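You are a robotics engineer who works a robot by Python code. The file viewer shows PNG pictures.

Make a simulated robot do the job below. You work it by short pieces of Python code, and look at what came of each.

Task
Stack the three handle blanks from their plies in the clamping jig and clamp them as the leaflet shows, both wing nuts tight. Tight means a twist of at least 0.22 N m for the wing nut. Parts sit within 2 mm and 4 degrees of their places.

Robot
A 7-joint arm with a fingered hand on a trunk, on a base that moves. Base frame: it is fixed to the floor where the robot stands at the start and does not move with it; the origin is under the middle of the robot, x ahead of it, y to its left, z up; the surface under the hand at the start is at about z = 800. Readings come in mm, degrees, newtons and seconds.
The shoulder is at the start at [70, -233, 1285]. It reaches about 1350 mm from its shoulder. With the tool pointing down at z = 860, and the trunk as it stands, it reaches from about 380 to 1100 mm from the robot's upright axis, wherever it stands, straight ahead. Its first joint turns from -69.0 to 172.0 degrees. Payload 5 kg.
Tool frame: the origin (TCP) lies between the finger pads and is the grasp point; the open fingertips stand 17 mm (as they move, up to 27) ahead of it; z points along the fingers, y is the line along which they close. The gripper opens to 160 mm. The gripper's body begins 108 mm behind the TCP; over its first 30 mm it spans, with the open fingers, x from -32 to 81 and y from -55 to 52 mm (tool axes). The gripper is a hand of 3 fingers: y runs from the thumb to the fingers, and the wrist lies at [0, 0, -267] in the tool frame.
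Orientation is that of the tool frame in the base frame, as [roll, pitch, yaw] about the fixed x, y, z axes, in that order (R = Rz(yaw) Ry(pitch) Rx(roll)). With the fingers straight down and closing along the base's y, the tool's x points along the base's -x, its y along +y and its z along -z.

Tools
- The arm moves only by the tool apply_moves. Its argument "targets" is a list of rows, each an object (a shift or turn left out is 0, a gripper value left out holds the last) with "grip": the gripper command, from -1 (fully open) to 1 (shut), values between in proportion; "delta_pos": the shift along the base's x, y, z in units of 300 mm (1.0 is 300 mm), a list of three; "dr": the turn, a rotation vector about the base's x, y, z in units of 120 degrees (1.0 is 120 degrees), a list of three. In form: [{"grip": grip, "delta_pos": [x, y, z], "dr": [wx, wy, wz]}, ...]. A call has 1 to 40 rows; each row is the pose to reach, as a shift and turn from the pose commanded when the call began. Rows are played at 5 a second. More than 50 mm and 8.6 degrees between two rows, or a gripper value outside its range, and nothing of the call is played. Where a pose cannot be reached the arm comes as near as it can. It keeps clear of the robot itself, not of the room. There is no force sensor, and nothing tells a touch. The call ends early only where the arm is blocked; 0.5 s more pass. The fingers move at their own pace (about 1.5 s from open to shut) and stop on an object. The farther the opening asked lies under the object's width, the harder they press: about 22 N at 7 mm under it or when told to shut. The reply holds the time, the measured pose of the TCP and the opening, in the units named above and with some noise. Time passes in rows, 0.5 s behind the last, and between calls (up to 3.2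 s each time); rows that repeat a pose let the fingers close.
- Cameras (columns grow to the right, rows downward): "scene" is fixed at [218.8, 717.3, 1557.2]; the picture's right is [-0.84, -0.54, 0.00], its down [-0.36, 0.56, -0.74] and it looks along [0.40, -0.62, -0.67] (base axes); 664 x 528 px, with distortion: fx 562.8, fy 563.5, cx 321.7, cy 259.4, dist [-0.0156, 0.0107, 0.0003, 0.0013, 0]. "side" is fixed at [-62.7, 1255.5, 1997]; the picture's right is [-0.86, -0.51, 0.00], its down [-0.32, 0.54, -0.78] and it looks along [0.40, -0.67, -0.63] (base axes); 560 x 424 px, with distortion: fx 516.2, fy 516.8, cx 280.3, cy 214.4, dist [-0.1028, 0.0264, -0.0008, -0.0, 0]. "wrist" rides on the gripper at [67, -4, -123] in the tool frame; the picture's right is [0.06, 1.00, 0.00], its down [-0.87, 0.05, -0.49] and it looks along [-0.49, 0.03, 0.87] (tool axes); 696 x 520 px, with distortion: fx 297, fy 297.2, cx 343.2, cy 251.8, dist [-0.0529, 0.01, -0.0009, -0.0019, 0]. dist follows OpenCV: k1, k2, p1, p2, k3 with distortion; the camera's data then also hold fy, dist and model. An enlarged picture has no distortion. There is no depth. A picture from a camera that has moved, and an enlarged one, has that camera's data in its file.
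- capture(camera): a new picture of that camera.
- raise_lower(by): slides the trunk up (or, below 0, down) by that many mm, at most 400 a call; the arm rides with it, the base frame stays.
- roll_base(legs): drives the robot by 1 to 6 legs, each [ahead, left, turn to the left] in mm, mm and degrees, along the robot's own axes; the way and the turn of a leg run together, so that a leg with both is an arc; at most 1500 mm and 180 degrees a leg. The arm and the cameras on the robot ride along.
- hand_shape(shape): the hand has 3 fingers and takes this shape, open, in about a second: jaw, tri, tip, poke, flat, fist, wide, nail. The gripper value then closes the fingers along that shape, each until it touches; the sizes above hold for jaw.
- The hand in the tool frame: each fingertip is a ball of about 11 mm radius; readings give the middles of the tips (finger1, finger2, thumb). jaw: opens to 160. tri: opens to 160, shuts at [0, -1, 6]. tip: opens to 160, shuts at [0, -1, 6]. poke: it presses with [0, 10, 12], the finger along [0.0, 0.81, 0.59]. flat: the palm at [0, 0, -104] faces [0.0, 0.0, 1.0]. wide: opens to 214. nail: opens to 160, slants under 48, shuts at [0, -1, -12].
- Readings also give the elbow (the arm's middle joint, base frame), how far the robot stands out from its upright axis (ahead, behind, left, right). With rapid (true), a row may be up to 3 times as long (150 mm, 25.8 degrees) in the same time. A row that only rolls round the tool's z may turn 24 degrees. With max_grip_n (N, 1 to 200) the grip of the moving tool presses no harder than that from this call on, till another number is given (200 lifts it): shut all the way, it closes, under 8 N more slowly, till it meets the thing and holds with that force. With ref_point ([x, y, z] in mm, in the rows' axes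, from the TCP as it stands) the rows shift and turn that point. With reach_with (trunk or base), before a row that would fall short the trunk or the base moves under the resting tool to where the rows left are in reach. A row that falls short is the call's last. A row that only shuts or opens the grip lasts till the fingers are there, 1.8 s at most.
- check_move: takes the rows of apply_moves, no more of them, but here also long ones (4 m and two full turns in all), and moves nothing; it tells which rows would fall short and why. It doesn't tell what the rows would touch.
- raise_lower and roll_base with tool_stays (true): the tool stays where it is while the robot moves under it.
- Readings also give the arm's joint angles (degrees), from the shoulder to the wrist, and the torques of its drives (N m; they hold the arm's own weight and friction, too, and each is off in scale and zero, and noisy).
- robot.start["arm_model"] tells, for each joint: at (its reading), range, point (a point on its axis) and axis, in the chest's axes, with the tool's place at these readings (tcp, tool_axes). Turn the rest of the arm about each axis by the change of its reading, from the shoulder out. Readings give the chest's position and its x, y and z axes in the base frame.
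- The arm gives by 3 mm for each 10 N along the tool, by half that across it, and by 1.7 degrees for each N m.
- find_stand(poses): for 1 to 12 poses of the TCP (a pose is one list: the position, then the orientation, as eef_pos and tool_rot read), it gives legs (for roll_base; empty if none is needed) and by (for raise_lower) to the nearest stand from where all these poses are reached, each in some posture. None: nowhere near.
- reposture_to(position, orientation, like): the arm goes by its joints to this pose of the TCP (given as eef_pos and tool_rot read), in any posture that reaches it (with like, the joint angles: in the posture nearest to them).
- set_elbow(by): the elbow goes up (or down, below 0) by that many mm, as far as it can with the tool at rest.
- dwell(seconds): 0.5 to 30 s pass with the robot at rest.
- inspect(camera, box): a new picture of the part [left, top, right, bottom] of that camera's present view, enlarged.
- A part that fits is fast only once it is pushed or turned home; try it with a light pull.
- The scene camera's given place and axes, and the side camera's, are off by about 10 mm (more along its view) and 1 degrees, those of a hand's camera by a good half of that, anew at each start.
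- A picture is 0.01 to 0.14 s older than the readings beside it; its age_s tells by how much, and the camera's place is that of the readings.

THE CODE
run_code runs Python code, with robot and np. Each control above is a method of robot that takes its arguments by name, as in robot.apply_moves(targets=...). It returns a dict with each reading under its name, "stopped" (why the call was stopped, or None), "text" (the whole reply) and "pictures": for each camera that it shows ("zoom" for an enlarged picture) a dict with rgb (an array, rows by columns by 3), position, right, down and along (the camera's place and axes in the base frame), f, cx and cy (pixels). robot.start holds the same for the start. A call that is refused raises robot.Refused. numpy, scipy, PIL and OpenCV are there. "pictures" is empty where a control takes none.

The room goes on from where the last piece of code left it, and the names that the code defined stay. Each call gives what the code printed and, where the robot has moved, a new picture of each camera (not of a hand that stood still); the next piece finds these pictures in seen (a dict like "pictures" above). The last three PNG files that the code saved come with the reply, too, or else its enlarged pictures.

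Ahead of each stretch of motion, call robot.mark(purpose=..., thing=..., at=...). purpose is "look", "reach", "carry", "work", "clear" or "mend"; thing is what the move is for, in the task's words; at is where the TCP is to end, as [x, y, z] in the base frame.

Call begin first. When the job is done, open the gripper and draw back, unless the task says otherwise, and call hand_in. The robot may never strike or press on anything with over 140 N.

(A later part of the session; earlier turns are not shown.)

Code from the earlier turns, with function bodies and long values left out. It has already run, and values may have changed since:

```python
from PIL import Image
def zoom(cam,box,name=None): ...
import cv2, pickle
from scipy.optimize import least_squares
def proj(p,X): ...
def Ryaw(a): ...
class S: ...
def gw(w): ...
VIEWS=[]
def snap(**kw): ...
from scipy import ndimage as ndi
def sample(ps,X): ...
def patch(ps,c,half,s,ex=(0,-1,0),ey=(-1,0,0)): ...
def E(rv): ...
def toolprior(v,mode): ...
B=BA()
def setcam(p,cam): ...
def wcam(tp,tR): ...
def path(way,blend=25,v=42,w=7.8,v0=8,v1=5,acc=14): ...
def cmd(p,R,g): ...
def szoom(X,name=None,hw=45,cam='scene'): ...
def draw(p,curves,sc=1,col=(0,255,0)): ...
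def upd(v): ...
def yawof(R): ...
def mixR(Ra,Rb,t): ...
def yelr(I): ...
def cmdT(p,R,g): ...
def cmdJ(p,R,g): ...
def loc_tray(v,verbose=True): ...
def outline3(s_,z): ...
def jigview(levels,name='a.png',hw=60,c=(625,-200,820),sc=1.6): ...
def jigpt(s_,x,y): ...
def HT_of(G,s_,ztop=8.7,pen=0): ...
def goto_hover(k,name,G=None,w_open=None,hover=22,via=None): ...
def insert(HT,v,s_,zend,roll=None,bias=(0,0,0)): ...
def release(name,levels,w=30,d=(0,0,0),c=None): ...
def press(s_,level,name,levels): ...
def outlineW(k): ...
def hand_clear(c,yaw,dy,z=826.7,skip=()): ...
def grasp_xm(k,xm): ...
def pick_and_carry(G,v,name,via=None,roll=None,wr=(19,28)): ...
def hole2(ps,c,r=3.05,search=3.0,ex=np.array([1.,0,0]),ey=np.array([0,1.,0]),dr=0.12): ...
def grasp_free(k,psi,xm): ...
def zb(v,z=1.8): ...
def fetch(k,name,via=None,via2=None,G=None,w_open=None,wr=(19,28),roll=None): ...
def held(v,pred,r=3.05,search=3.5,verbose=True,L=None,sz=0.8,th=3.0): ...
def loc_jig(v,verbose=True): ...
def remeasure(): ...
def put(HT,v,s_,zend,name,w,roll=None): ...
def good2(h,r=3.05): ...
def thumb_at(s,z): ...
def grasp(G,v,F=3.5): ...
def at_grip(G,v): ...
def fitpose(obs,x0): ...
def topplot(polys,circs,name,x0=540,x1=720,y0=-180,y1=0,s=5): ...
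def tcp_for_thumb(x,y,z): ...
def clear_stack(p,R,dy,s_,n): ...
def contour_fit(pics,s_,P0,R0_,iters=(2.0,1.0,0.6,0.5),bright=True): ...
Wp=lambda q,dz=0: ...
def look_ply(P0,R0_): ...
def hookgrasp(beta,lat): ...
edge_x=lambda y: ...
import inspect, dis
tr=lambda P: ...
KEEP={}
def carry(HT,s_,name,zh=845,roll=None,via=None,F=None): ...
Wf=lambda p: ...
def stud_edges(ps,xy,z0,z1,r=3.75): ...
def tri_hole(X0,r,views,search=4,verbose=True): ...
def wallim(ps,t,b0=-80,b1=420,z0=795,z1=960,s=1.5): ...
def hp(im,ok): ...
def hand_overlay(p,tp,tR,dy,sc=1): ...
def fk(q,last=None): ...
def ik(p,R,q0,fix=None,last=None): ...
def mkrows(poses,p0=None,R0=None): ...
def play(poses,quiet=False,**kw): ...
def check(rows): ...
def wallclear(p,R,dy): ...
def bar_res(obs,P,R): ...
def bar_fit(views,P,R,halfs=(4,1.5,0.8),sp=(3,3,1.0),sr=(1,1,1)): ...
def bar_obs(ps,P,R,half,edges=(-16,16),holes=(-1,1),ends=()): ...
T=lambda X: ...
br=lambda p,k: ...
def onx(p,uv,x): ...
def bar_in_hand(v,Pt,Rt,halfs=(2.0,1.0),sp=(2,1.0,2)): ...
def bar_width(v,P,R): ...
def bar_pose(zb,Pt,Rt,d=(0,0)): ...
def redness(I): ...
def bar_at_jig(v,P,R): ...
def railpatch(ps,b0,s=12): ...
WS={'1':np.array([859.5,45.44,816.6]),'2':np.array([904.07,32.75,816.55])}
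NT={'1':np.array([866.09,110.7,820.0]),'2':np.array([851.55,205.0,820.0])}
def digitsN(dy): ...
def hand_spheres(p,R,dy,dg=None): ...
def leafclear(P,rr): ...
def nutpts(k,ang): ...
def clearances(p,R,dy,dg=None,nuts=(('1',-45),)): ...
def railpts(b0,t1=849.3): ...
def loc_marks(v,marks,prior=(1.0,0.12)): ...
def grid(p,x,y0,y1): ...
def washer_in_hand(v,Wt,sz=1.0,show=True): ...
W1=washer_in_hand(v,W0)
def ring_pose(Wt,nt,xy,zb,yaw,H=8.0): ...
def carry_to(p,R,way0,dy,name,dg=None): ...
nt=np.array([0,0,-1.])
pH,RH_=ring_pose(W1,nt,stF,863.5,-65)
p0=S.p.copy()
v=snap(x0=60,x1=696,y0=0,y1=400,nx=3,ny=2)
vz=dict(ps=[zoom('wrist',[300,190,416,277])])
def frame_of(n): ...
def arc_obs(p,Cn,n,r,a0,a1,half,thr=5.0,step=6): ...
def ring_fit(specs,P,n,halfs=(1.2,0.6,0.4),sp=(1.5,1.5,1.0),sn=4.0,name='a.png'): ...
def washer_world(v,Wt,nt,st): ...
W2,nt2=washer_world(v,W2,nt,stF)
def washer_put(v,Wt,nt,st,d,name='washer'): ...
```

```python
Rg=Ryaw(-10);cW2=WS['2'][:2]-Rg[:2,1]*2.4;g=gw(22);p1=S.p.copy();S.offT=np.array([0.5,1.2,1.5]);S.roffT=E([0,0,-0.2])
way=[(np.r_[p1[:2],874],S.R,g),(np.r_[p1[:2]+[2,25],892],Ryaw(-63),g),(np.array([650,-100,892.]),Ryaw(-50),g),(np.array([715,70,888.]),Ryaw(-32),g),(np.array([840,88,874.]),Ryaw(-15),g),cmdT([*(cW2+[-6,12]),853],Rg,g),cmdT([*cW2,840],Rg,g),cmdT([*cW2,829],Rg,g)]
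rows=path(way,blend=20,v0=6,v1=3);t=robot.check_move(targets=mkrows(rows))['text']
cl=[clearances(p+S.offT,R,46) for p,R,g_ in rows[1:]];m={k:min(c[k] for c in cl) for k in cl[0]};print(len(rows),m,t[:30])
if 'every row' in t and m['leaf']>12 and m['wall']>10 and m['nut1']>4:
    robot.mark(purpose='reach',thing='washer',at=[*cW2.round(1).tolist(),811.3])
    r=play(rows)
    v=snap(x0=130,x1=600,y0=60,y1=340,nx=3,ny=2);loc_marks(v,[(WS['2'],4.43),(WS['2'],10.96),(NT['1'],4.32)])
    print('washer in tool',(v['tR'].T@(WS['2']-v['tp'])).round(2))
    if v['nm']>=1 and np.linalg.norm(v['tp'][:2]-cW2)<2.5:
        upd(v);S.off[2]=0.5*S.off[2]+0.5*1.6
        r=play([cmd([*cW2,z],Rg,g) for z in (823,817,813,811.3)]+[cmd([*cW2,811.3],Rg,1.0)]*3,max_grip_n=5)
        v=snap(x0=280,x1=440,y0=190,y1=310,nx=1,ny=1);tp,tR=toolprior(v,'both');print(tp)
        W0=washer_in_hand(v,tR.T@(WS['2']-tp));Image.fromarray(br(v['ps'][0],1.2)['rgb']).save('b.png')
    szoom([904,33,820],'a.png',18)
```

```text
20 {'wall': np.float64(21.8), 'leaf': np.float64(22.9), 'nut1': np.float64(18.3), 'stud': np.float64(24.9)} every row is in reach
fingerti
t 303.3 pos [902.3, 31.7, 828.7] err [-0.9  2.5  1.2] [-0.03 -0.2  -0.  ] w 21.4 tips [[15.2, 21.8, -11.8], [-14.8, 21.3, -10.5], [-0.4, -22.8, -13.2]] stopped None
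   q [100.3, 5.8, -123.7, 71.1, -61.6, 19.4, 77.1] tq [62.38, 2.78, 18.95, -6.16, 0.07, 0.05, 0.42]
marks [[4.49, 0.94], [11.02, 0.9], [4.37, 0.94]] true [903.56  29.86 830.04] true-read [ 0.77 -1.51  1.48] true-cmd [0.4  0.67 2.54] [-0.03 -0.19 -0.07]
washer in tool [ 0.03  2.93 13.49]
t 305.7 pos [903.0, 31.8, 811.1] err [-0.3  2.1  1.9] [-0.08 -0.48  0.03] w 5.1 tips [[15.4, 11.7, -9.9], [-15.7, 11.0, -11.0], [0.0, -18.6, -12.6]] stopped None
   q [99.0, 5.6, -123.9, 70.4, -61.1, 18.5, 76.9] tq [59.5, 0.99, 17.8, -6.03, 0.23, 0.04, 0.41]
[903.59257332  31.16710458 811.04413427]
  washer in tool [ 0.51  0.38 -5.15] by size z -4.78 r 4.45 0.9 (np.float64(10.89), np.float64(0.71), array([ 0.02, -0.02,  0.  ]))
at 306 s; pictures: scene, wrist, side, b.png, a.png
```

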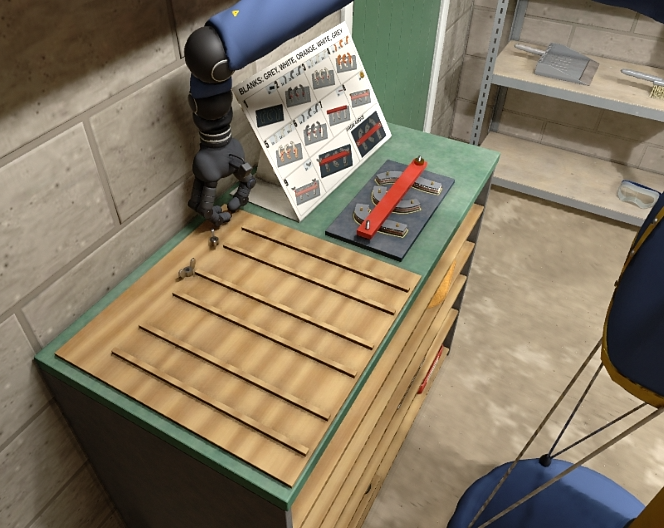

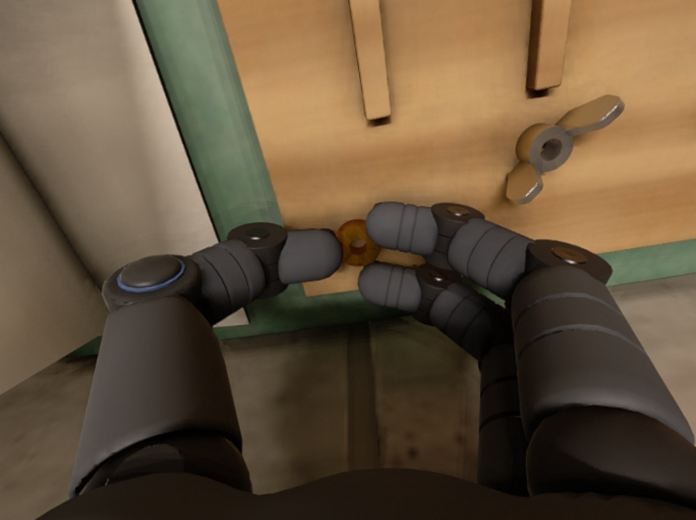

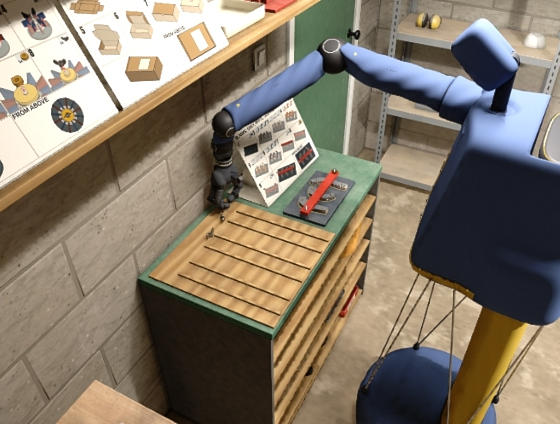

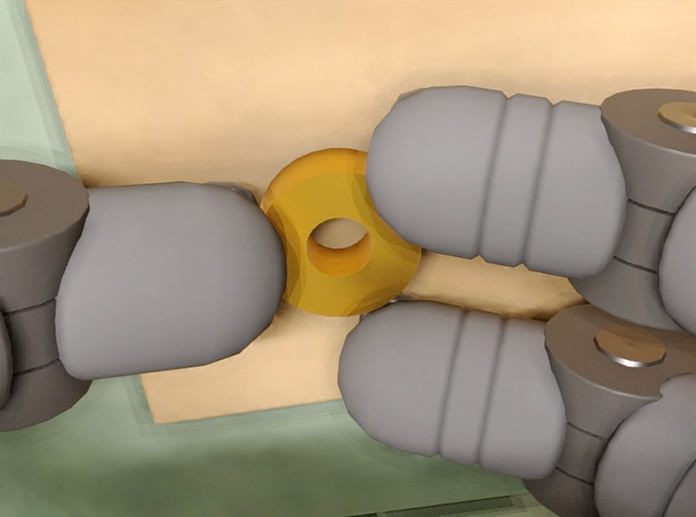

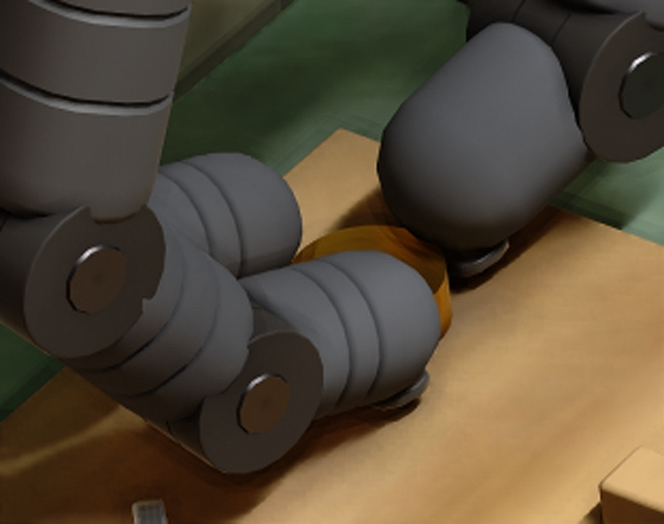

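```python
vn=snap(x0=440,x1=660,y0=60,y1=230,nx=1,ny=1);loc_marks(vn,[(NT['1'],4.32),(NT['1'],8.85)]);KEEP['n1']=dict(v=vn,p=setcam(vn['ps'][0],vn['cam']))
robot.mark(purpose='carry',thing='washer',at=[*stN.round(1).tolist(),844.5])
S.off=np.array([0.2,1.5,1.2]);S.roff=np.eye(3)
pH,RH_=ring_pose(W0,nt,stN,863.3,-62);p0=S.p.copy()
def carry_to(p,R,way0,dy,name,dg=None,pre=(2,6)):
    p0=S.p.copy();rows=[(p0+[0,0,z],S.R,1.0) for z in pre]
    way=way0+[cmd(p+np.r_[(way0[-1][0][:2]-p[:2])/np.linalg.norm(way0[-1][0][:2]-p[:2])*18,24],R,1.0),cmd(p+[0,0,10],R,1.0),cmd(p,R,1.0)]
    if pre: S.p=p0+[0,0,pre[-1]]
    rows+=path(way,blend=20,v=40,v0=7,v1=2.5,acc=10);S.p=p0
    cl=[clearances(q+[0.6,1.4,1.4],Q,dy,dg,nuts=()) for q,Q,g_ in rows];t=robot.check_move(targets=mkrows(rows))['text'];m={k:min(c[k] for c in cl) for k in cl[0]};print(len(rows),m,t[:30])
    if 'every row' in t and m['leaf']>9 and m['wall']>8: return play(rows)
    print('NOT PLAYED')
r=carry_to(pH,RH_,[(p0+[0,2,30],S.R,1.0),(p0+[-8,22,50],S.R,1.0),(np.array([835,86,875.]),Ryaw(-20),1.0),(np.array([712,58,886.]),Ryaw(-42),1.0)],30,'washer')
v=snap(x0=60,x1=696,y0=0,y1=470,nx=3,ny=3);loc_jig2(v)
vz=dict(ps=[zoom('wrist',[300,190,416,277])]);W2=washer_in_hand(vz,W0)
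W2,nt2=washer_world(v,W2,nt,stN)
```

```text
marks [[4.31, 0.92], [8.75, 0.79]] true [903.62  30.48 810.71] true-read [ 0.02 -0.69 -0.33] true-cmd [0.37 0.77 1.48] [-0.08 -0.44  0.01]
17 {'wall': np.float64(20.3), 'leaf': np.float64(23.7), 'stud': np.float64(9.9)} every row is in reach
fingerti
t 309.5 pos [616.5, -64.3, 866.7] err [1.  1.  1.7] [-0.09  0.18  0.1 ] w 5.1 tips [[15.1, 13.5, -10.2], [-15.7, 11.0, -11.0], [0.0, -18.0, -13.6]] stopped None
   q [101.3, 27.4, -112.1, 120.1, -70.8, 0.4, 152.9] tq [49.85, -0.16, 20.64, 0.48, 0.11, 0.07, 0.49]
outline pts 51 holes 0 res 0.02 sd [0.23 0.14 0.34 0.11 0.13 0.08] true-read [-0.01  0.01  0.26 -0.02 -0.   -0.04] true-cmd [0.45 0.34 1.8 ]
  washer in tool [ 0.85  0.46 -5.31] by size z -5.56 r 4.47 1.0 (np.float64(10.95), np.float64(0.58), array([0.05, 0.06, 0.  ]))
  ring n [60, 6, 6, 16, 45, 16, 9] res 0.32 top [615.97 -64.04 871.92] tilt [-1.7 -0.1] sd [0.03 0.04 0.06 0.21 0.28]
  bottom-stud [ 0.44 -0.87] z 863.93 in tool [ 0.77  0.46 -5.18]
at 310 s; pictures: scene, wrist, side, a.png, b.png
```

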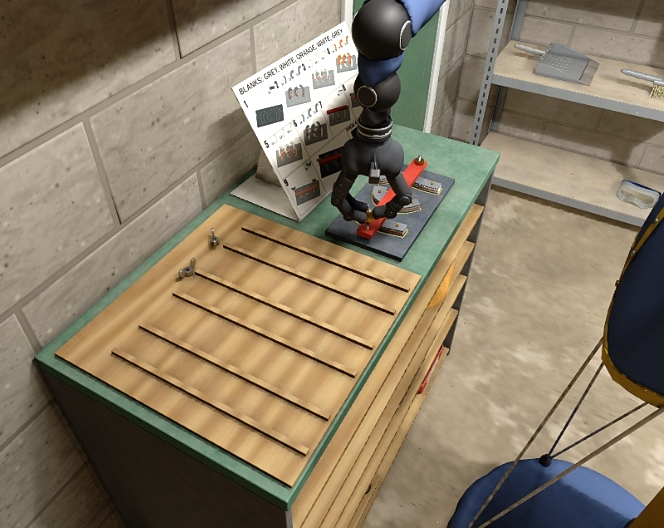

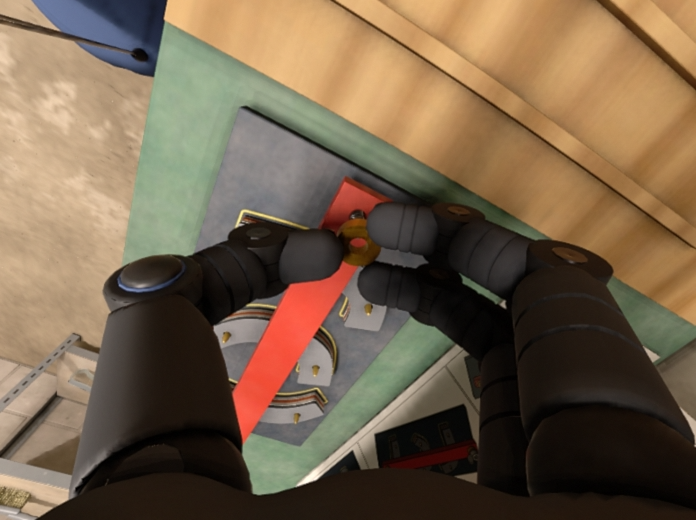

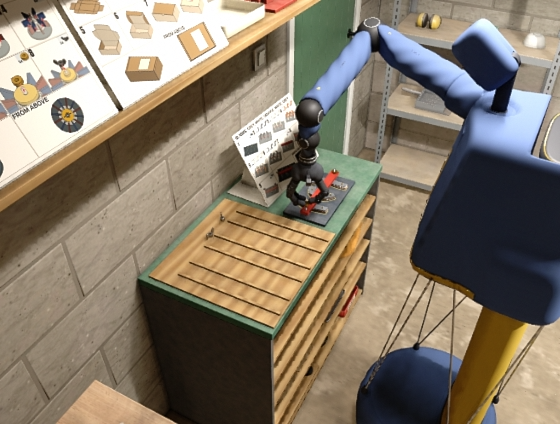

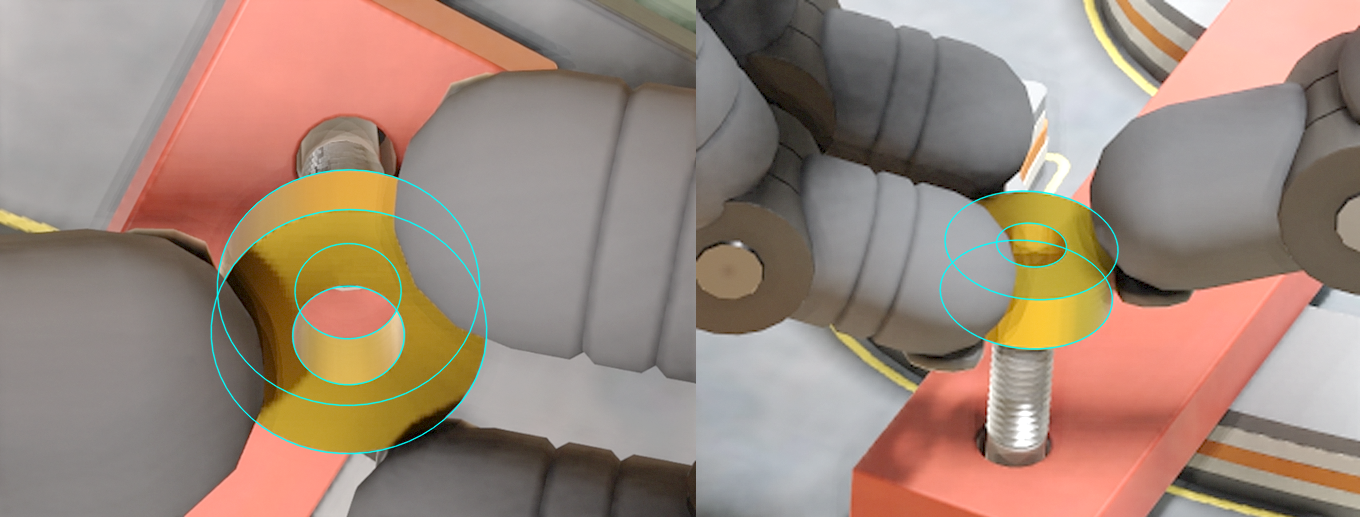

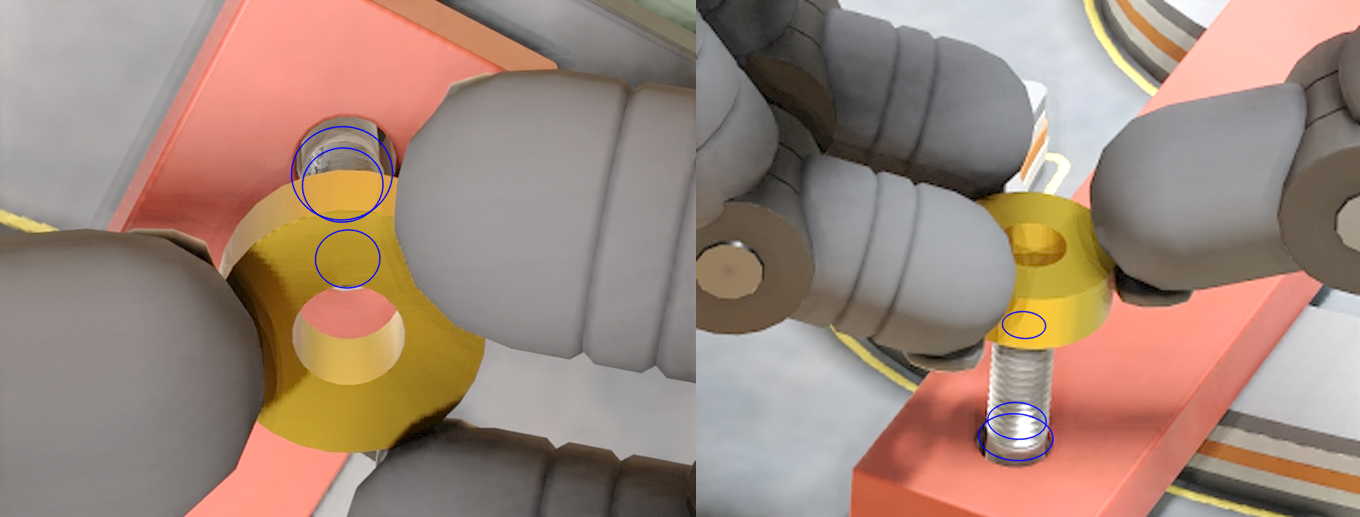

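```python
exec(inspect.getsource(washer_put).replace("(852,847,843.5,841.6)","(852,847,843,841.0)").replace("(861.8,860.3,858.5,856)","(862.4,860.5,858.5,856)"))
washer_put(v,W2,nt2,stN,np.array([0.0,-0.2]))
```

```text
t 310.6 pos [614.9, -62.9, 857.7] err [-0.1  1.7  0.3] [-0.23  0.22  0.1 ] w 5.1 tips [[15.1, 13.5, -10.2], [-15.7, 11.0, -11.0], [0.0, -18.0, -13.6]] stopped None
   q [101.1, 26.9, -113.0, 119.8, -70.0, -0.1, 152.9] tq [50.21, 0.22, 21.12, -0.13, 0.12, -0.02, 0.44]
  washer in tool [ 0.87  0.47 -5.39] by size z -5.66 r 4.46 0.92 (np.float64(10.96), np.float64(0.58), array([ 0.06, -0.01,  0.  ]))
  shift in hand 0.03
t 311.7 pos [613.9, -63.2, 845.1] err [-1.1  1.4  2.7] [-0.09  0.18  0.1 ] w 5.1 tips [[15.1, 13.5, -10.2], [-15.7, 11.0, -11.0], [0.0, -18.0, -13.6]] stopped None
   q [99.9, 26.9, -113.4, 119.4, -69.6, -1.4, 152.5] tq [48.77, -0.53, 20.45, 0.67, -0.04, 0.6, 0.38]
t 312.8 pos [613.8, -63.5, 844.7] err [-1.2  1.1  2.3] [-0.09  0.18  0.1 ] w 21.0 tips [[15.7, 22.2, -11.4], [-14.6, 22.0, -11.4], [-0.5, -22.5, -13.6]] stopped None
   q [99.9, 26.9, -113.4, 119.4, -69.6, -1.4, 152.5] tq [50.29, -0.9, 20.71, 0.62, -0.02, 0.07, 0.4]
at 313 s; pictures: scene, wrist, side, b.png, a.png
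```

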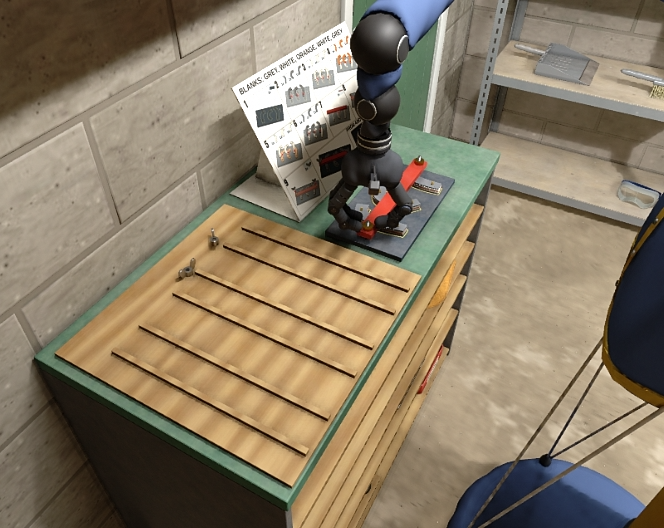

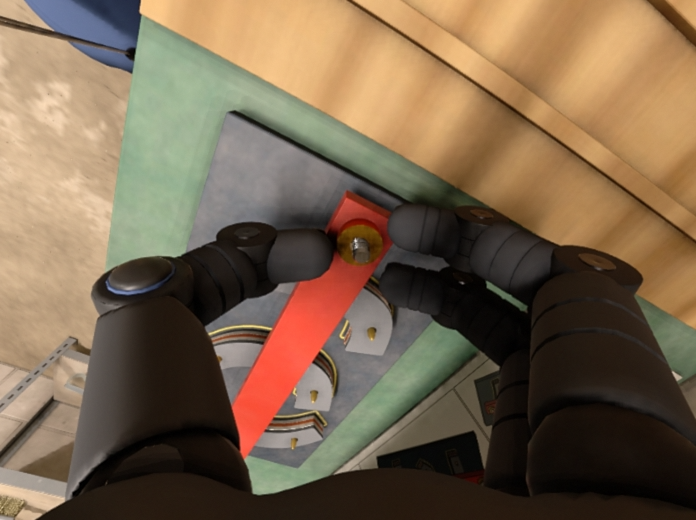

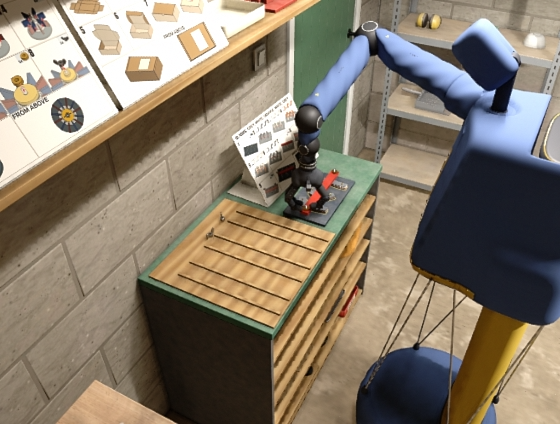

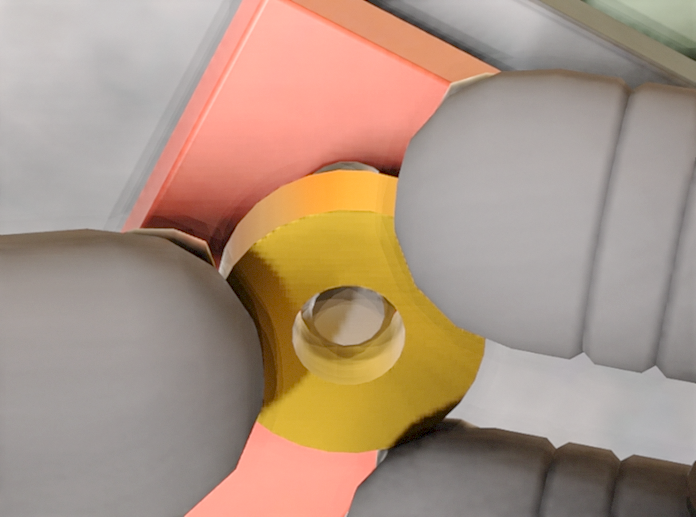

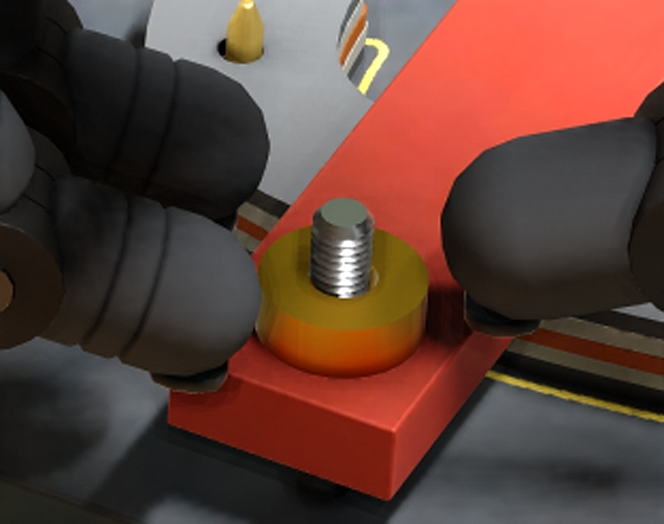

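```python
pn1=KEEP['n1']['p'];pn2=KEEP['h1']['nut']
ims=[]
for p,k in ((pn1,'1'),(pn2,'2')):
    im=patch([p],np.r_[NT[k][:2],832.0],28,9);im=np.clip(255*(im/255)**0.7,0,255).astype(np.uint8).copy();cv2.circle(im,(252,252),3,(255,0,0),-1);ims.append(im)
Image.fromarray(np.hstack(ims)).save('a.png')
def wingplane(p,k,ang,side,s=12):
    e=np.array([np.cos(np.radians(ang)),np.sin(np.radians(ang)),0]);n=np.array([-e[1],e[0],0]);n*=np.sign(n@(p['position']-NT[k]))
    a=np.arange(-27,27,1/s);z=np.arange(838,806,-1/s);X=np.r_[NT[k][:2],0]+n*side+a[None,:,None]*e+z[:,None,None]*np.array([0,0,1.])
    im=np.clip(255*(sample([p],X)[0]/255)**0.7,0,255).astype(np.uint8).copy()
    for q in range(-25,26,5): im[::6,int((q+27)*s)]=(255,0,0)
    for q in range(810,838,5): im[int((838-q)*s),::6]=(255,0,0);cv2.putText(im,str(q),(0,int((838-q)*s)),0,0.4,(0,0,255))
    return im
z2=szoom(NT['2'],hw=16)
Image.fromarray(np.hstack([wingplane(z2,'2',93,1.6),wingplane(pn1,'1',-43,1.6)])).save('b.png')
```

```text
at 313 s; pictures: a.png, b.png
```

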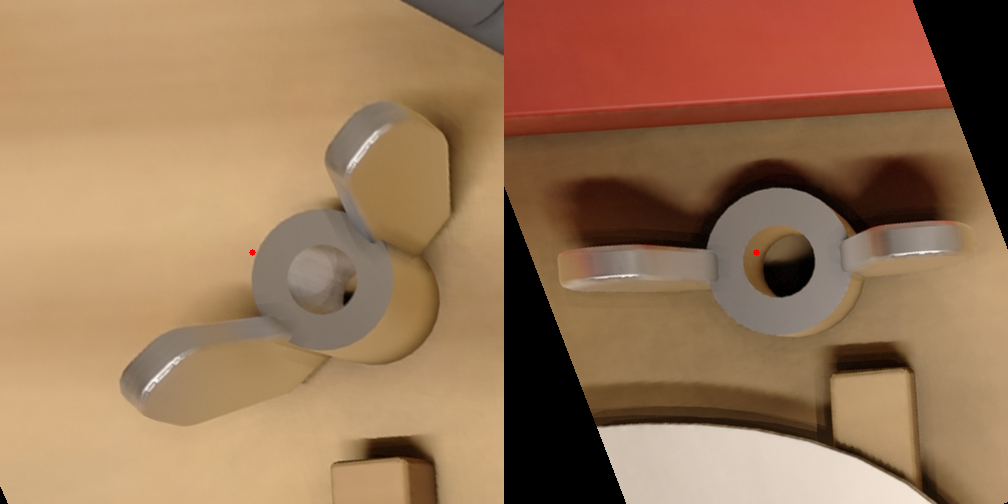

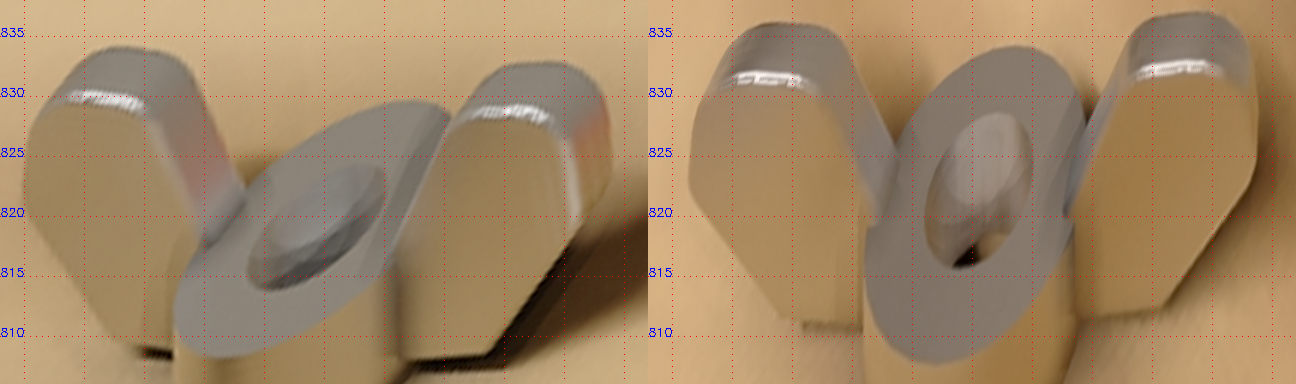

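```python
Image.fromarray(np.hstack([wingplane(z2,'2',94.8,2.3),wingplane(pn1,'1',-41.7,2.3)])).save('b.png')
RP=np.vstack([railpts(b) for b in (-12,52,139.8,203.8)])
def railclearN(p,R,dy):
    P,rr=hand_spheres(p,R,dy);nails=p+np.array([[x,dy/2-7.2+k,0] for x in (8.3,15,21.7,-8.3,-15,-21.7) for k in (0,8)]+[[x,-dy/2+7.8-k,0] for x in (-6.5,0,6.5) for k in (0,5,10)])@R.T
    return round((np.linalg.norm(P[:,None]-RP[None],axis=2)-rr[:,None]).min(),1),round(np.linalg.norm(nails[:,None,:2]-RP[None,:,:2],axis=2).min(),1)
for yw in (-41.7,-37,-33):
    R=Ryaw(yw)
    for sx in (0,1):
        print(yw,sx,[railclearN(np.r_[NT['1'][:2]-R[:2,1]*2.5-R[:2,0]*sx,808.3],R,dy) for dy in (42,30)])
Rg=Ryaw(-37.5);cN1=NT['1'][:2]-Rg[:2,1]*2.3-Rg[:2,0]*0.3;g=gw(21);p1=S.p.copy();S.offT=np.array([0.5,0.9,1.7]);S.roffT=E([0,0,-0.2])
way=[(np.r_[p1[:2],872],S.R,g),(np.r_[p1[:2]+[14,18],886],Ryaw(-60),g),(np.array([720,65,884.]),Ryaw(-50),g),cmdT([*(cN1+[-25,-4]),868],Ryaw(-39),g),cmdT([*cN1,848],Rg,g),cmdT([*cN1,836],Rg,g)]
rows=path(way,blend=20,v0=6,v1=3);t=robot.check_move(targets=mkrows(rows))['text']
cl=[clearances(p+S.offT,R,43) for p,R,g_ in rows[1:]];m={k:min(c[k] for c in cl) for k in cl[0]};print(len(rows),m,t[:30])
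if 'every row' in t and m['leaf']>12 and m['wall']>10 and m['nut1']>2:
    robot.mark(purpose='reach',thing='wing nut',at=[*cN1.round(1).tolist(),808.3])
    r=play(rows)
    v=snap(x0=290,x1=660,y0=60,y1=320,nx=3,ny=2);loc_marks(v,[(NT['1'],4.32),(NT['1'],8.85),(NT['2'],4.32)])
    print('nut in tool',(v['tR'].T@(NT['1']-v['tp'])).round(2))
    szoom([866,111,828],'a.png',22);Image.fromarray(br(zoom('wrist',[280,170,440,290]),1.1)['rgb']).save('c.png')
```

```text
-41.7 0 [(np.float64(-0.0), np.float64(3.7)), (np.float64(-0.4), np.float64(3.9))]
-41.7 1 [(np.float64(0.8), np.float64(4.7)), (np.float64(0.5), np.float64(4.8))]
-37 0 [(np.float64(1.7), np.float64(5.4)), (np.float64(1.0), np.float64(5.4))]
-37 1 [(np.float64(2.6), np.float64(6.4)), (np.float64(1.9), np.float64(6.4))]
-33 0 [(np.float64(3.2), np.float64(6.9)), (np.float64(2.2), np.float64(6.7))]
-33 1 [(np.float64(4.1), np.float64(7.8)), (np.float64(3.1), np.float64(7.7))]
12 {'wall': np.float64(36.4), 'leaf': np.float64(82.8), 'nut1': np.float64(9.2), 'stud': np.float64(20.6)} every row is in reach
fingerti
t 315.7 pos [865.9, 109.9, 837.4] err [1.5 2.1 3.1] [ 0.16 -0.12  0.1 ] w 21.1 tips [[15.3, 21.4, -10.8], [-15.4, 21.0, -12.0], [-0.5, -22.5, -13.6]] stopped None
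   q [98.5, 2.3, -117.3, 72.0, -66.5, 15.9, 108.2] tq [60.38, 3.08, 19.85, -4.94, 0.14, 0.01, 0.54]
marks [[4.32, 0.92], [8.84, 0.9], [4.33, 0.92]] true [865.44 108.21 836.35] true-read [ 1.   -1.21 -0.72] true-cmd [1.01 0.42 2.05] [ 0.19 -0.02 -1.19]
nut in tool [ 1.01  2.31 16.36]
at 316 s; pictures: scene, wrist, side, b.png, a.png, c.png
```

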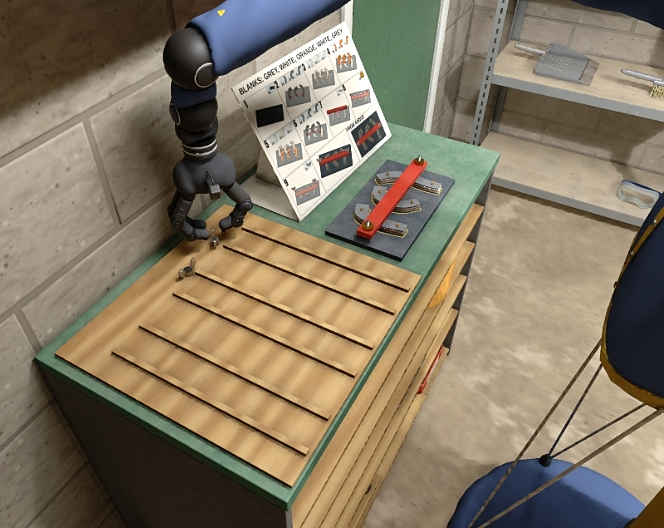

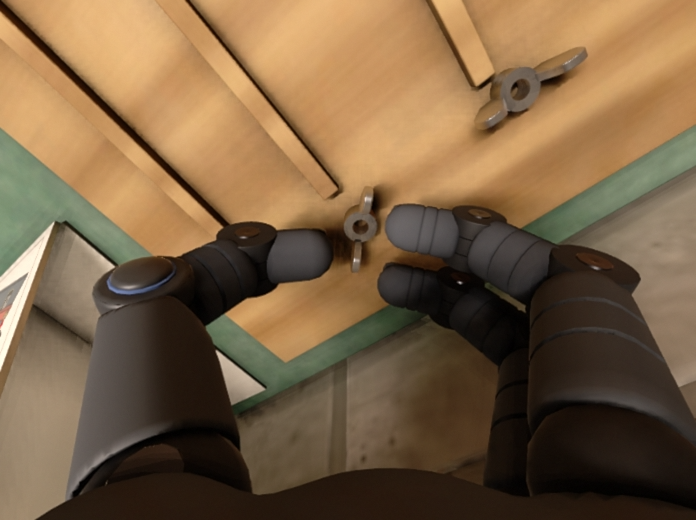

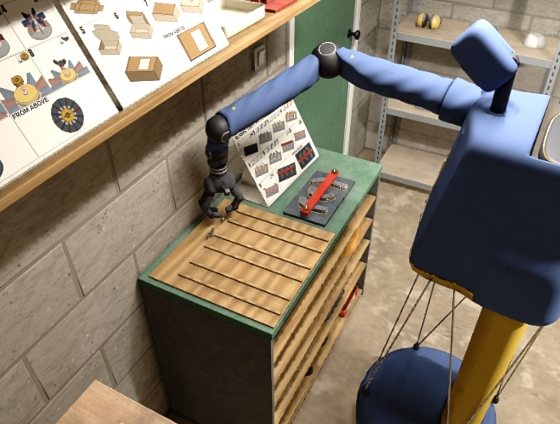

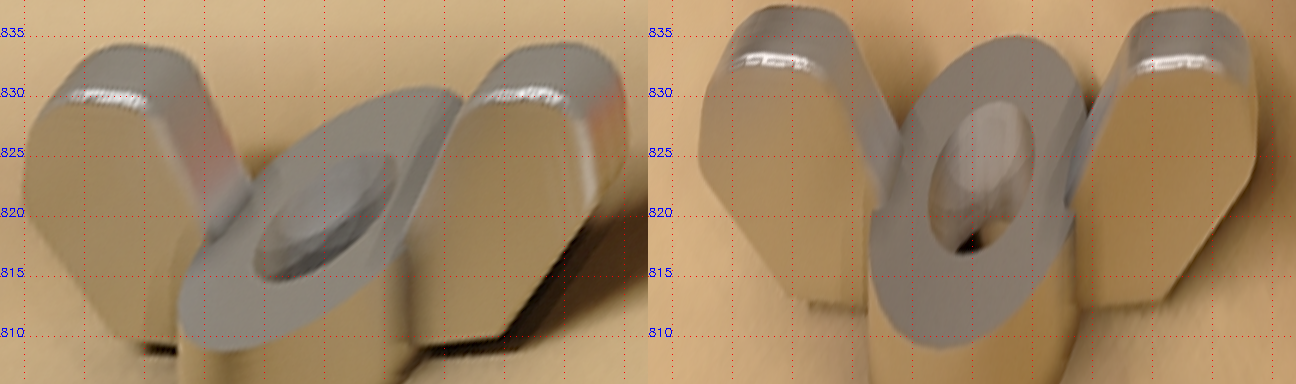

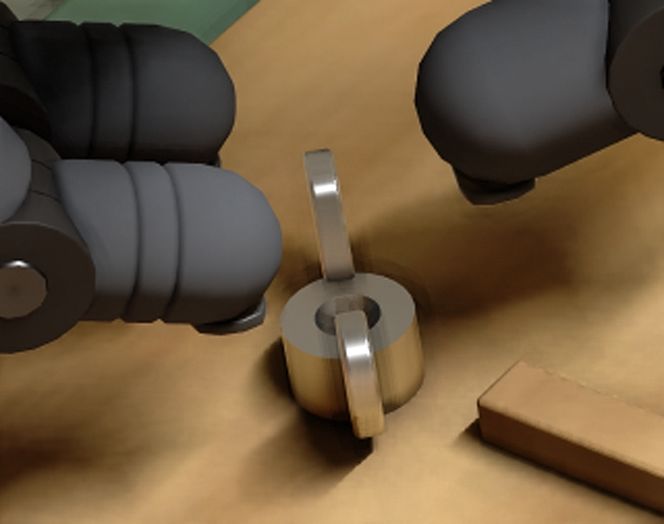

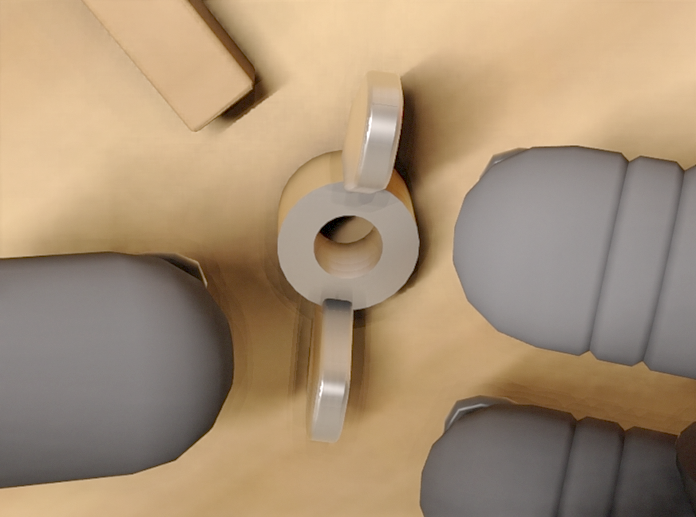

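```python
loc_marks(v,[(NT['1'],4.32),(NT['1'],8.85)])
print('nut in tool',(v['tR'].T@(NT['1']-v['tp'])).round(2))
ps=[setcam(q,v['cam']) for q in v['ps']];z2=szoom(NT['2'],hw=16)
for r_ in (8.85,4.32):
    for nm,q in (('w',ps),('n1',[setcam(zoom('wrist',[460,40,600,145]),v['cam'])]),('S',[z2])):
        h=hole2(q,NT['2'],r_,4);print(r_,nm,None if h is None else (h[0].round(2),round(h[1],2),round(h[3],2)))
vv=VIEWS[90];tp,tR=toolprior(vv,'both')
Image.fromarray(np.hstack([np.clip(255*(patch(q,np.r_[NT['2'][:2],820.0],28,9)/255)**0.7,0,255).astype(np.uint8) for q in (ps,[z2],[pn2])])).save('a.png')
```

```text
marks [[4.35, 0.96], [8.9, 0.83]] true [865.03 108.46 837.49] true-read [ 0.59 -0.96  0.42] true-cmd [0.6  0.67 3.19] [ 0.1  -0.01  0.16]
nut in tool [ 0.49  2.4  17.49]
8.85 w (array([849.14, 205.27, 820.  ]), np.float64(8.88), np.float64(0.85))
8.85 n1 (array([849.15, 205.28, 820.  ]), np.float64(8.89), np.float64(0.85))
8.85 S (array([849.22, 204.97, 820.  ]), np.float64(8.85), np.float64(0.73))
4.32 w (array([849.14, 205.29, 820.  ]), np.float64(4.35), np.float64(0.94))
4.32 n1 (array([849.14, 205.29, 820.  ]), np.float64(4.36), np.float64(0.96))
4.32 S (array([849.24, 204.99, 820.  ]), np.float64(4.38), np.float64(0.94))
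at 316 s; pictures: a.png
```

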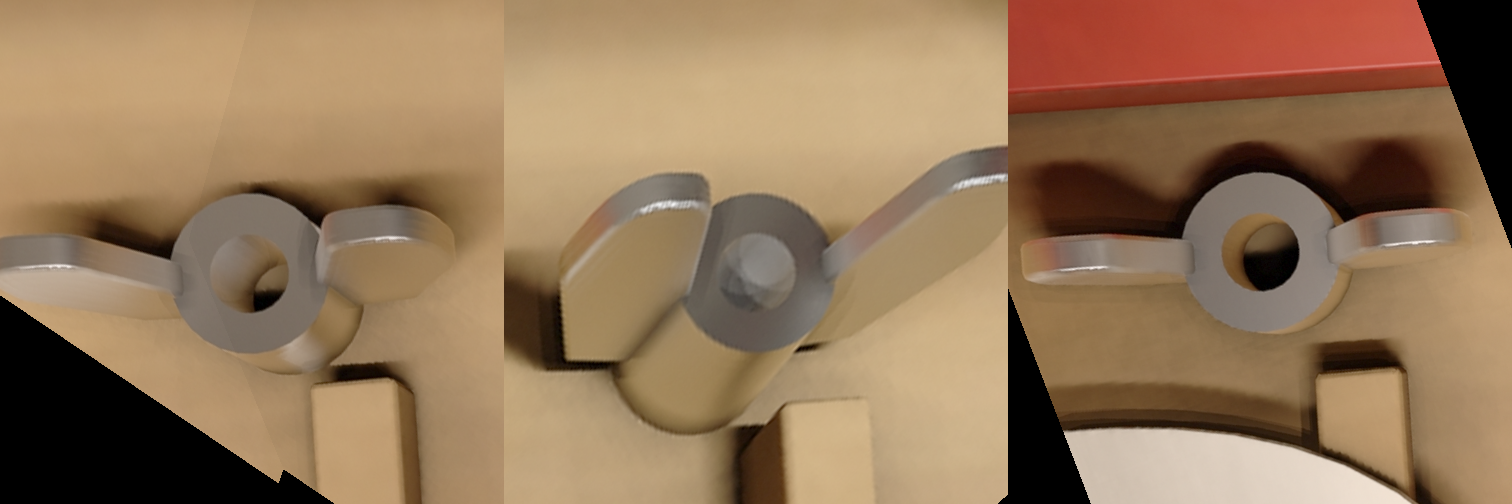

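```python
NT['2']=np.array([849.22,205.03,820.0])
loc_marks(v,[(NT['1'],4.32),(NT['1'],8.85),(NT['2'],4.32),(NT['2'],8.85)])
upd(v);S.off[2]=0.6*S.off[2]+0.4*1.8;g=S.g
r=play([cmd([*cN1,z],Rg,g) for z in (828,820,813,809.5)]+[cmd([*cN1,808.2],Rg,1.0)]*3,max_grip_n=7)
v=snap(x0=280,x1=440,y0=170,y1=320,nx=1,ny=1);tp,tR=toolprior(v,'both');print(tp)
szoom([866,111,820],'a.png',18);Image.fromarray(br(v['ps'][0],1.1)['rgb']).save('b.png')
```

```text
marks [[4.34, 0.94], [8.89, 0.83], [4.34, 0.94], [8.87, 0.88]] true [865.19 108.38 837.09] true-read [ 0.75 -1.04  0.03] true-cmd [0.76 0.59 2.79] [ 0.1  -0.01  0.14]
t 317.5 pos [864.5, 110.2, 806.3] err [0.3 2.1 0.5] [-0.16 -0.19  0.04] w 7.8 tips [[14.3, 13.5, -11.3], [-15.1, 13.7, -12.3], [0.6, -16.8, -13.5]] stopped None
   q [96.4, 1.8, -117.8, 70.9, -65.8, 14.2, 108.4] tq [61.82, 2.35, 19.75, -3.8, 0.02, 0.08, 0.36]
[864.432955   109.50841296 806.12191798]
at 317 s; pictures: scene, wrist, side, a.png, b.png
```

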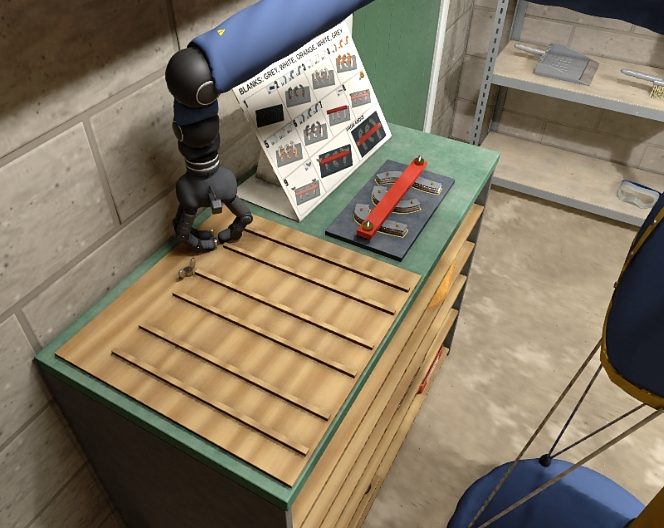

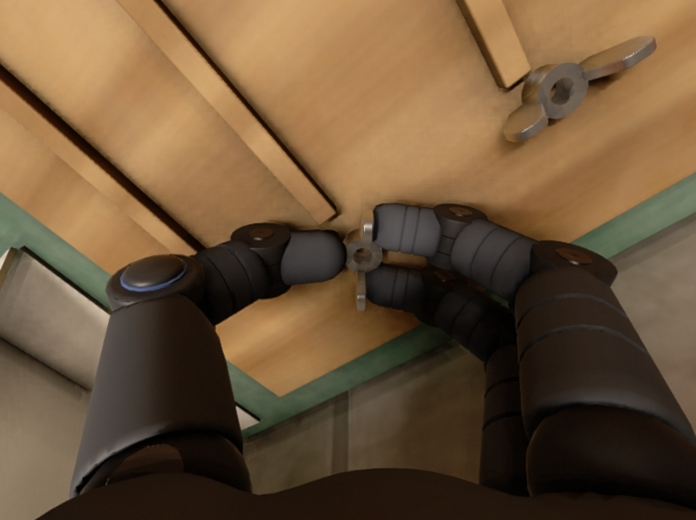

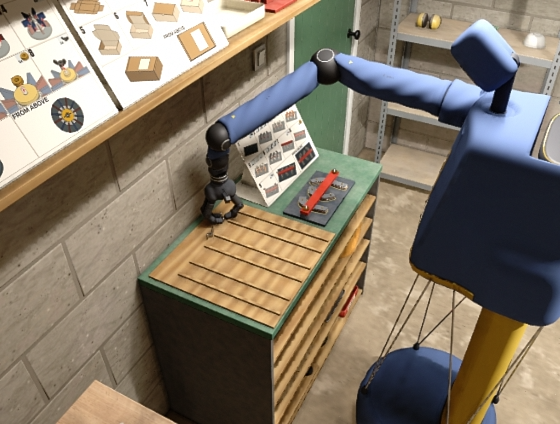

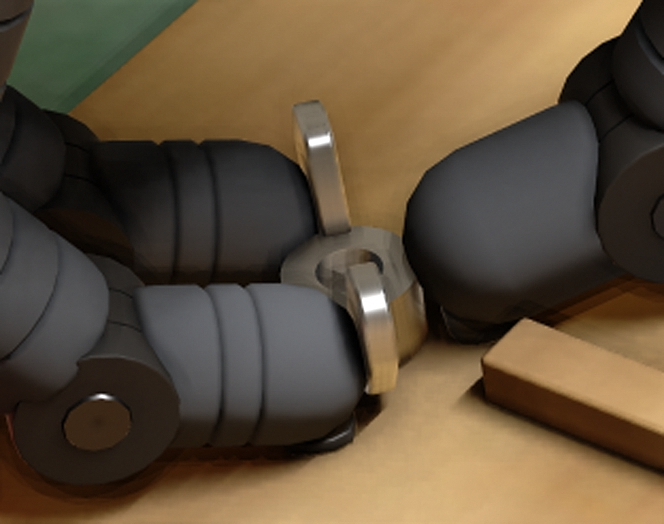

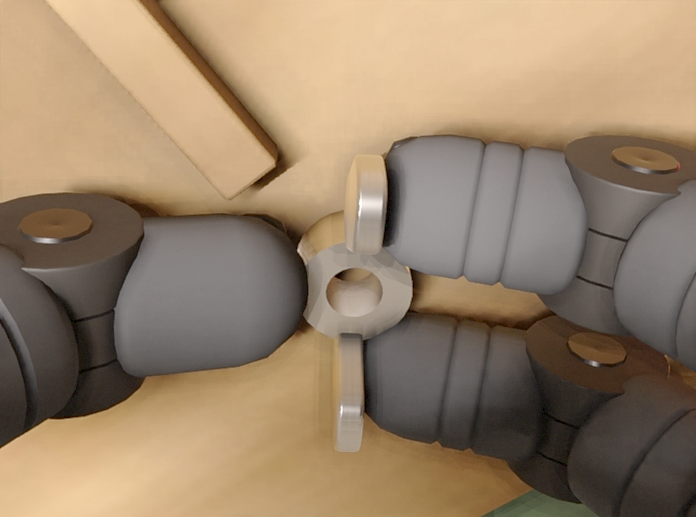

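```python
def nut_in_hand(Nt,nt,sz=0.4,name='c.png'):
    pw=setcam(zoom('wrist',[305,205,421,292]),wcam(np.zeros(3),np.eye(3)))
    h=hole2([pw],Nt,4.33,3.0,np.eye(3)[0],np.eye(3)[1]);X=h[0] if h is not None else Nt
    specs=[(pw,4.33,0,-180,174,0.1),(pw,8.85,0,-180,174,0.15),(pw,8.85,11.5,-60,60,0.15),(pw,4.33,11.5,145,215,0.12)]
    F=np.diag([1,-1,-1.]);q=dict(pw);q=setcam(pw,wcam(np.zeros(3),F))
    P,n=ring_fit([(q,)+s[1:] for s in specs],F@X,F@nt,halfs=(0.9,0.5,0.35),sp=(1.5,1.5,sz),name=name)
    return F@P,F@n
vn=snap(x0=480,x1=680,y0=20,y1=170,nx=1,ny=1);loc_marks(vn,[(NT['2'],4.32),(NT['2'],8.85)])
Nt0,nn0=nut_in_hand(vn['tR'].T@(NT['1']-vn['tp']),np.array([0,0,-1.]));print(Nt0.round(2),np.degrees(nn0[:2]).round(1))
```

```text
marks [[4.31, 0.94], [8.77, 0.83]] true [865.16 109.41 806.36] true-read [ 0.73 -0.1   0.24] true-cmd [0.99 1.3  0.56] [-0.2  -0.22  0.03]
  ring n [58, 46, 14, 9] res 0.34 top [-0.24 -2.28 12.6 ] tilt [ 0.8 -0. ] sd [0.14 0.03 0.24 0.35 0.22]
[ -0.24   2.28 -12.6 ] [0.8 0. ]
at 317 s; pictures: c.png
```

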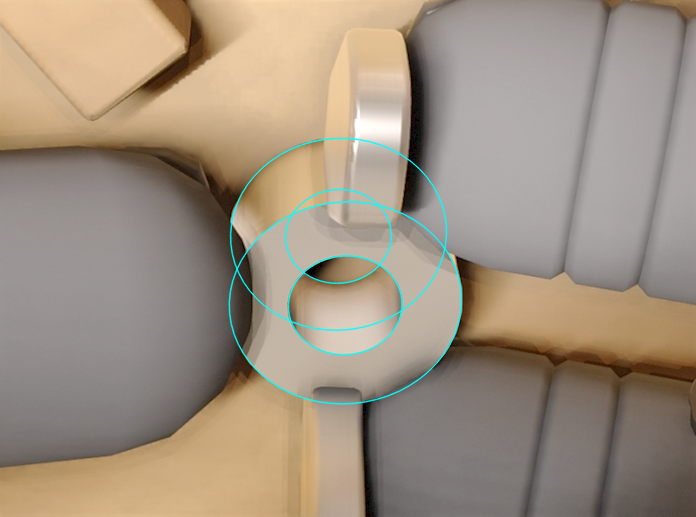

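```python
def carry_to(p,R,way0,dy,name,dg=None,pre=(2,6),w=7.8,**kw):
    p0=S.p.copy();rows=[(p0+[0,0,z],S.R,1.0) for z in pre]
    way=way0+[cmd(p+np.r_[(way0[-1][0][:2]-p[:2])/np.linalg.norm(way0[-1][0][:2]-p[:2])*18,26],mixR(R,way0[-1][1],0.06),1.0),cmd(p+[0,0,10],R,1.0),cmd(p,R,1.0)]
    if pre: S.p=p0+[0,0,pre[-1]]
    rows+=path(way,blend=20,v=40,v0=7,v1=2.5,acc=10,w=w);S.p=p0
    cl=[clearances(q+[0.6,1.4,1.4],Q,dy,dg,nuts=()) for q,Q,g_ in rows];t=robot.check_move(targets=mkrows(rows))['text'];m={k:min(c[k] for c in cl) for k in cl[0]};print(len(rows),m,t[:200])
    if 'every row' in t and m['leaf']>9 and m['wall']>8 and len(rows)<=40: return play(rows,**kw)
    print('NOT PLAYED')
robot.mark(purpose='carry',thing='wing nut',at=[*stF.round(1).tolist(),858])
S.off=np.array([-0.9,1.8,0.8]);S.roff=np.eye(3);Nt0[2]=-13.0;Nt0[0]=0.0
pH,RH_=ring_pose(Nt0,np.array([0,0,-1.]),stF,863.6,224,H=11.5);p0=S.p.copy()
r=carry_to(pH,RH_,[(p0+[0,0,32],S.R,1.0),(np.array([838,104,870.]),Ryaw(-22),1.0),(np.array([722,52,890.]),Ryaw(62),1.0),(np.array([650,-130,894.]),Ryaw(160),1.0)],31,'wing nut',w=13,rapid=True)
v=snap(x0=60,x1=696,y0=0,y1=470,nx=3,ny=3);loc_jig2(v)
Nt1,nn1=nut_in_hand(Nt0,nn0);print(Nt1.round(2),np.degrees(nn1[:2]).round(1))
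Bt=v['tp']+v['tR']@(Nt1-11.5*nn1);print('bottom-stud',(Bt[:2]-stF).round(2),Bt[2])
szoom([*stF,866],'a.png',18);
```

```text
28 {'wall': np.float64(38.4), 'leaf': np.float64(53.9), 'stud': np.float64(8.2)} every row is in reach
fingertips at the last pose, as now bent (base frame): [[653.0, -330.0, 875.0], [631.0, -351.0, 875.0], [621.0, -319.0, 877.0]]
t 323.6 pos [633.3, -332.5, 863.0] err [0.8 0.1 1.7] [-0.14  0.29 -0.3 ] w 6.4 tips [[15.2, 11.1, -12.1], [-15.1, 11.2, -11.6], [-1.1, -16.9, -13.1]] stopped None
   q [111.1, 52.0, -126.7, 120.4, -67.0, 1.2, -159.2] tq [42.04, -9.91, 20.71, -1.08, -0.01, 0.04, 0.51]
outline pts 37 holes 0 res 0.06 sd [0.32 0.14 0.4  0.14 0.15 0.12] true-read [-1.11  0.74 -0.3   0.   -0.01 -0.04] true-cmd [-1.02  0.92  1.22]
  ring n [59, 38, 15, 12] res 0.29 top [-0.26 -1.79 12.29] tilt [1.  2.7] sd [0.13 0.03 0.23 0.32 0.16]
[ -0.26   1.79 -12.29] [ 1.  -2.7]
bottom-stud [-0.43 -1.24] 863.3235300916265
at 324 s; pictures: scene, wrist, side, c.png, a.png
```

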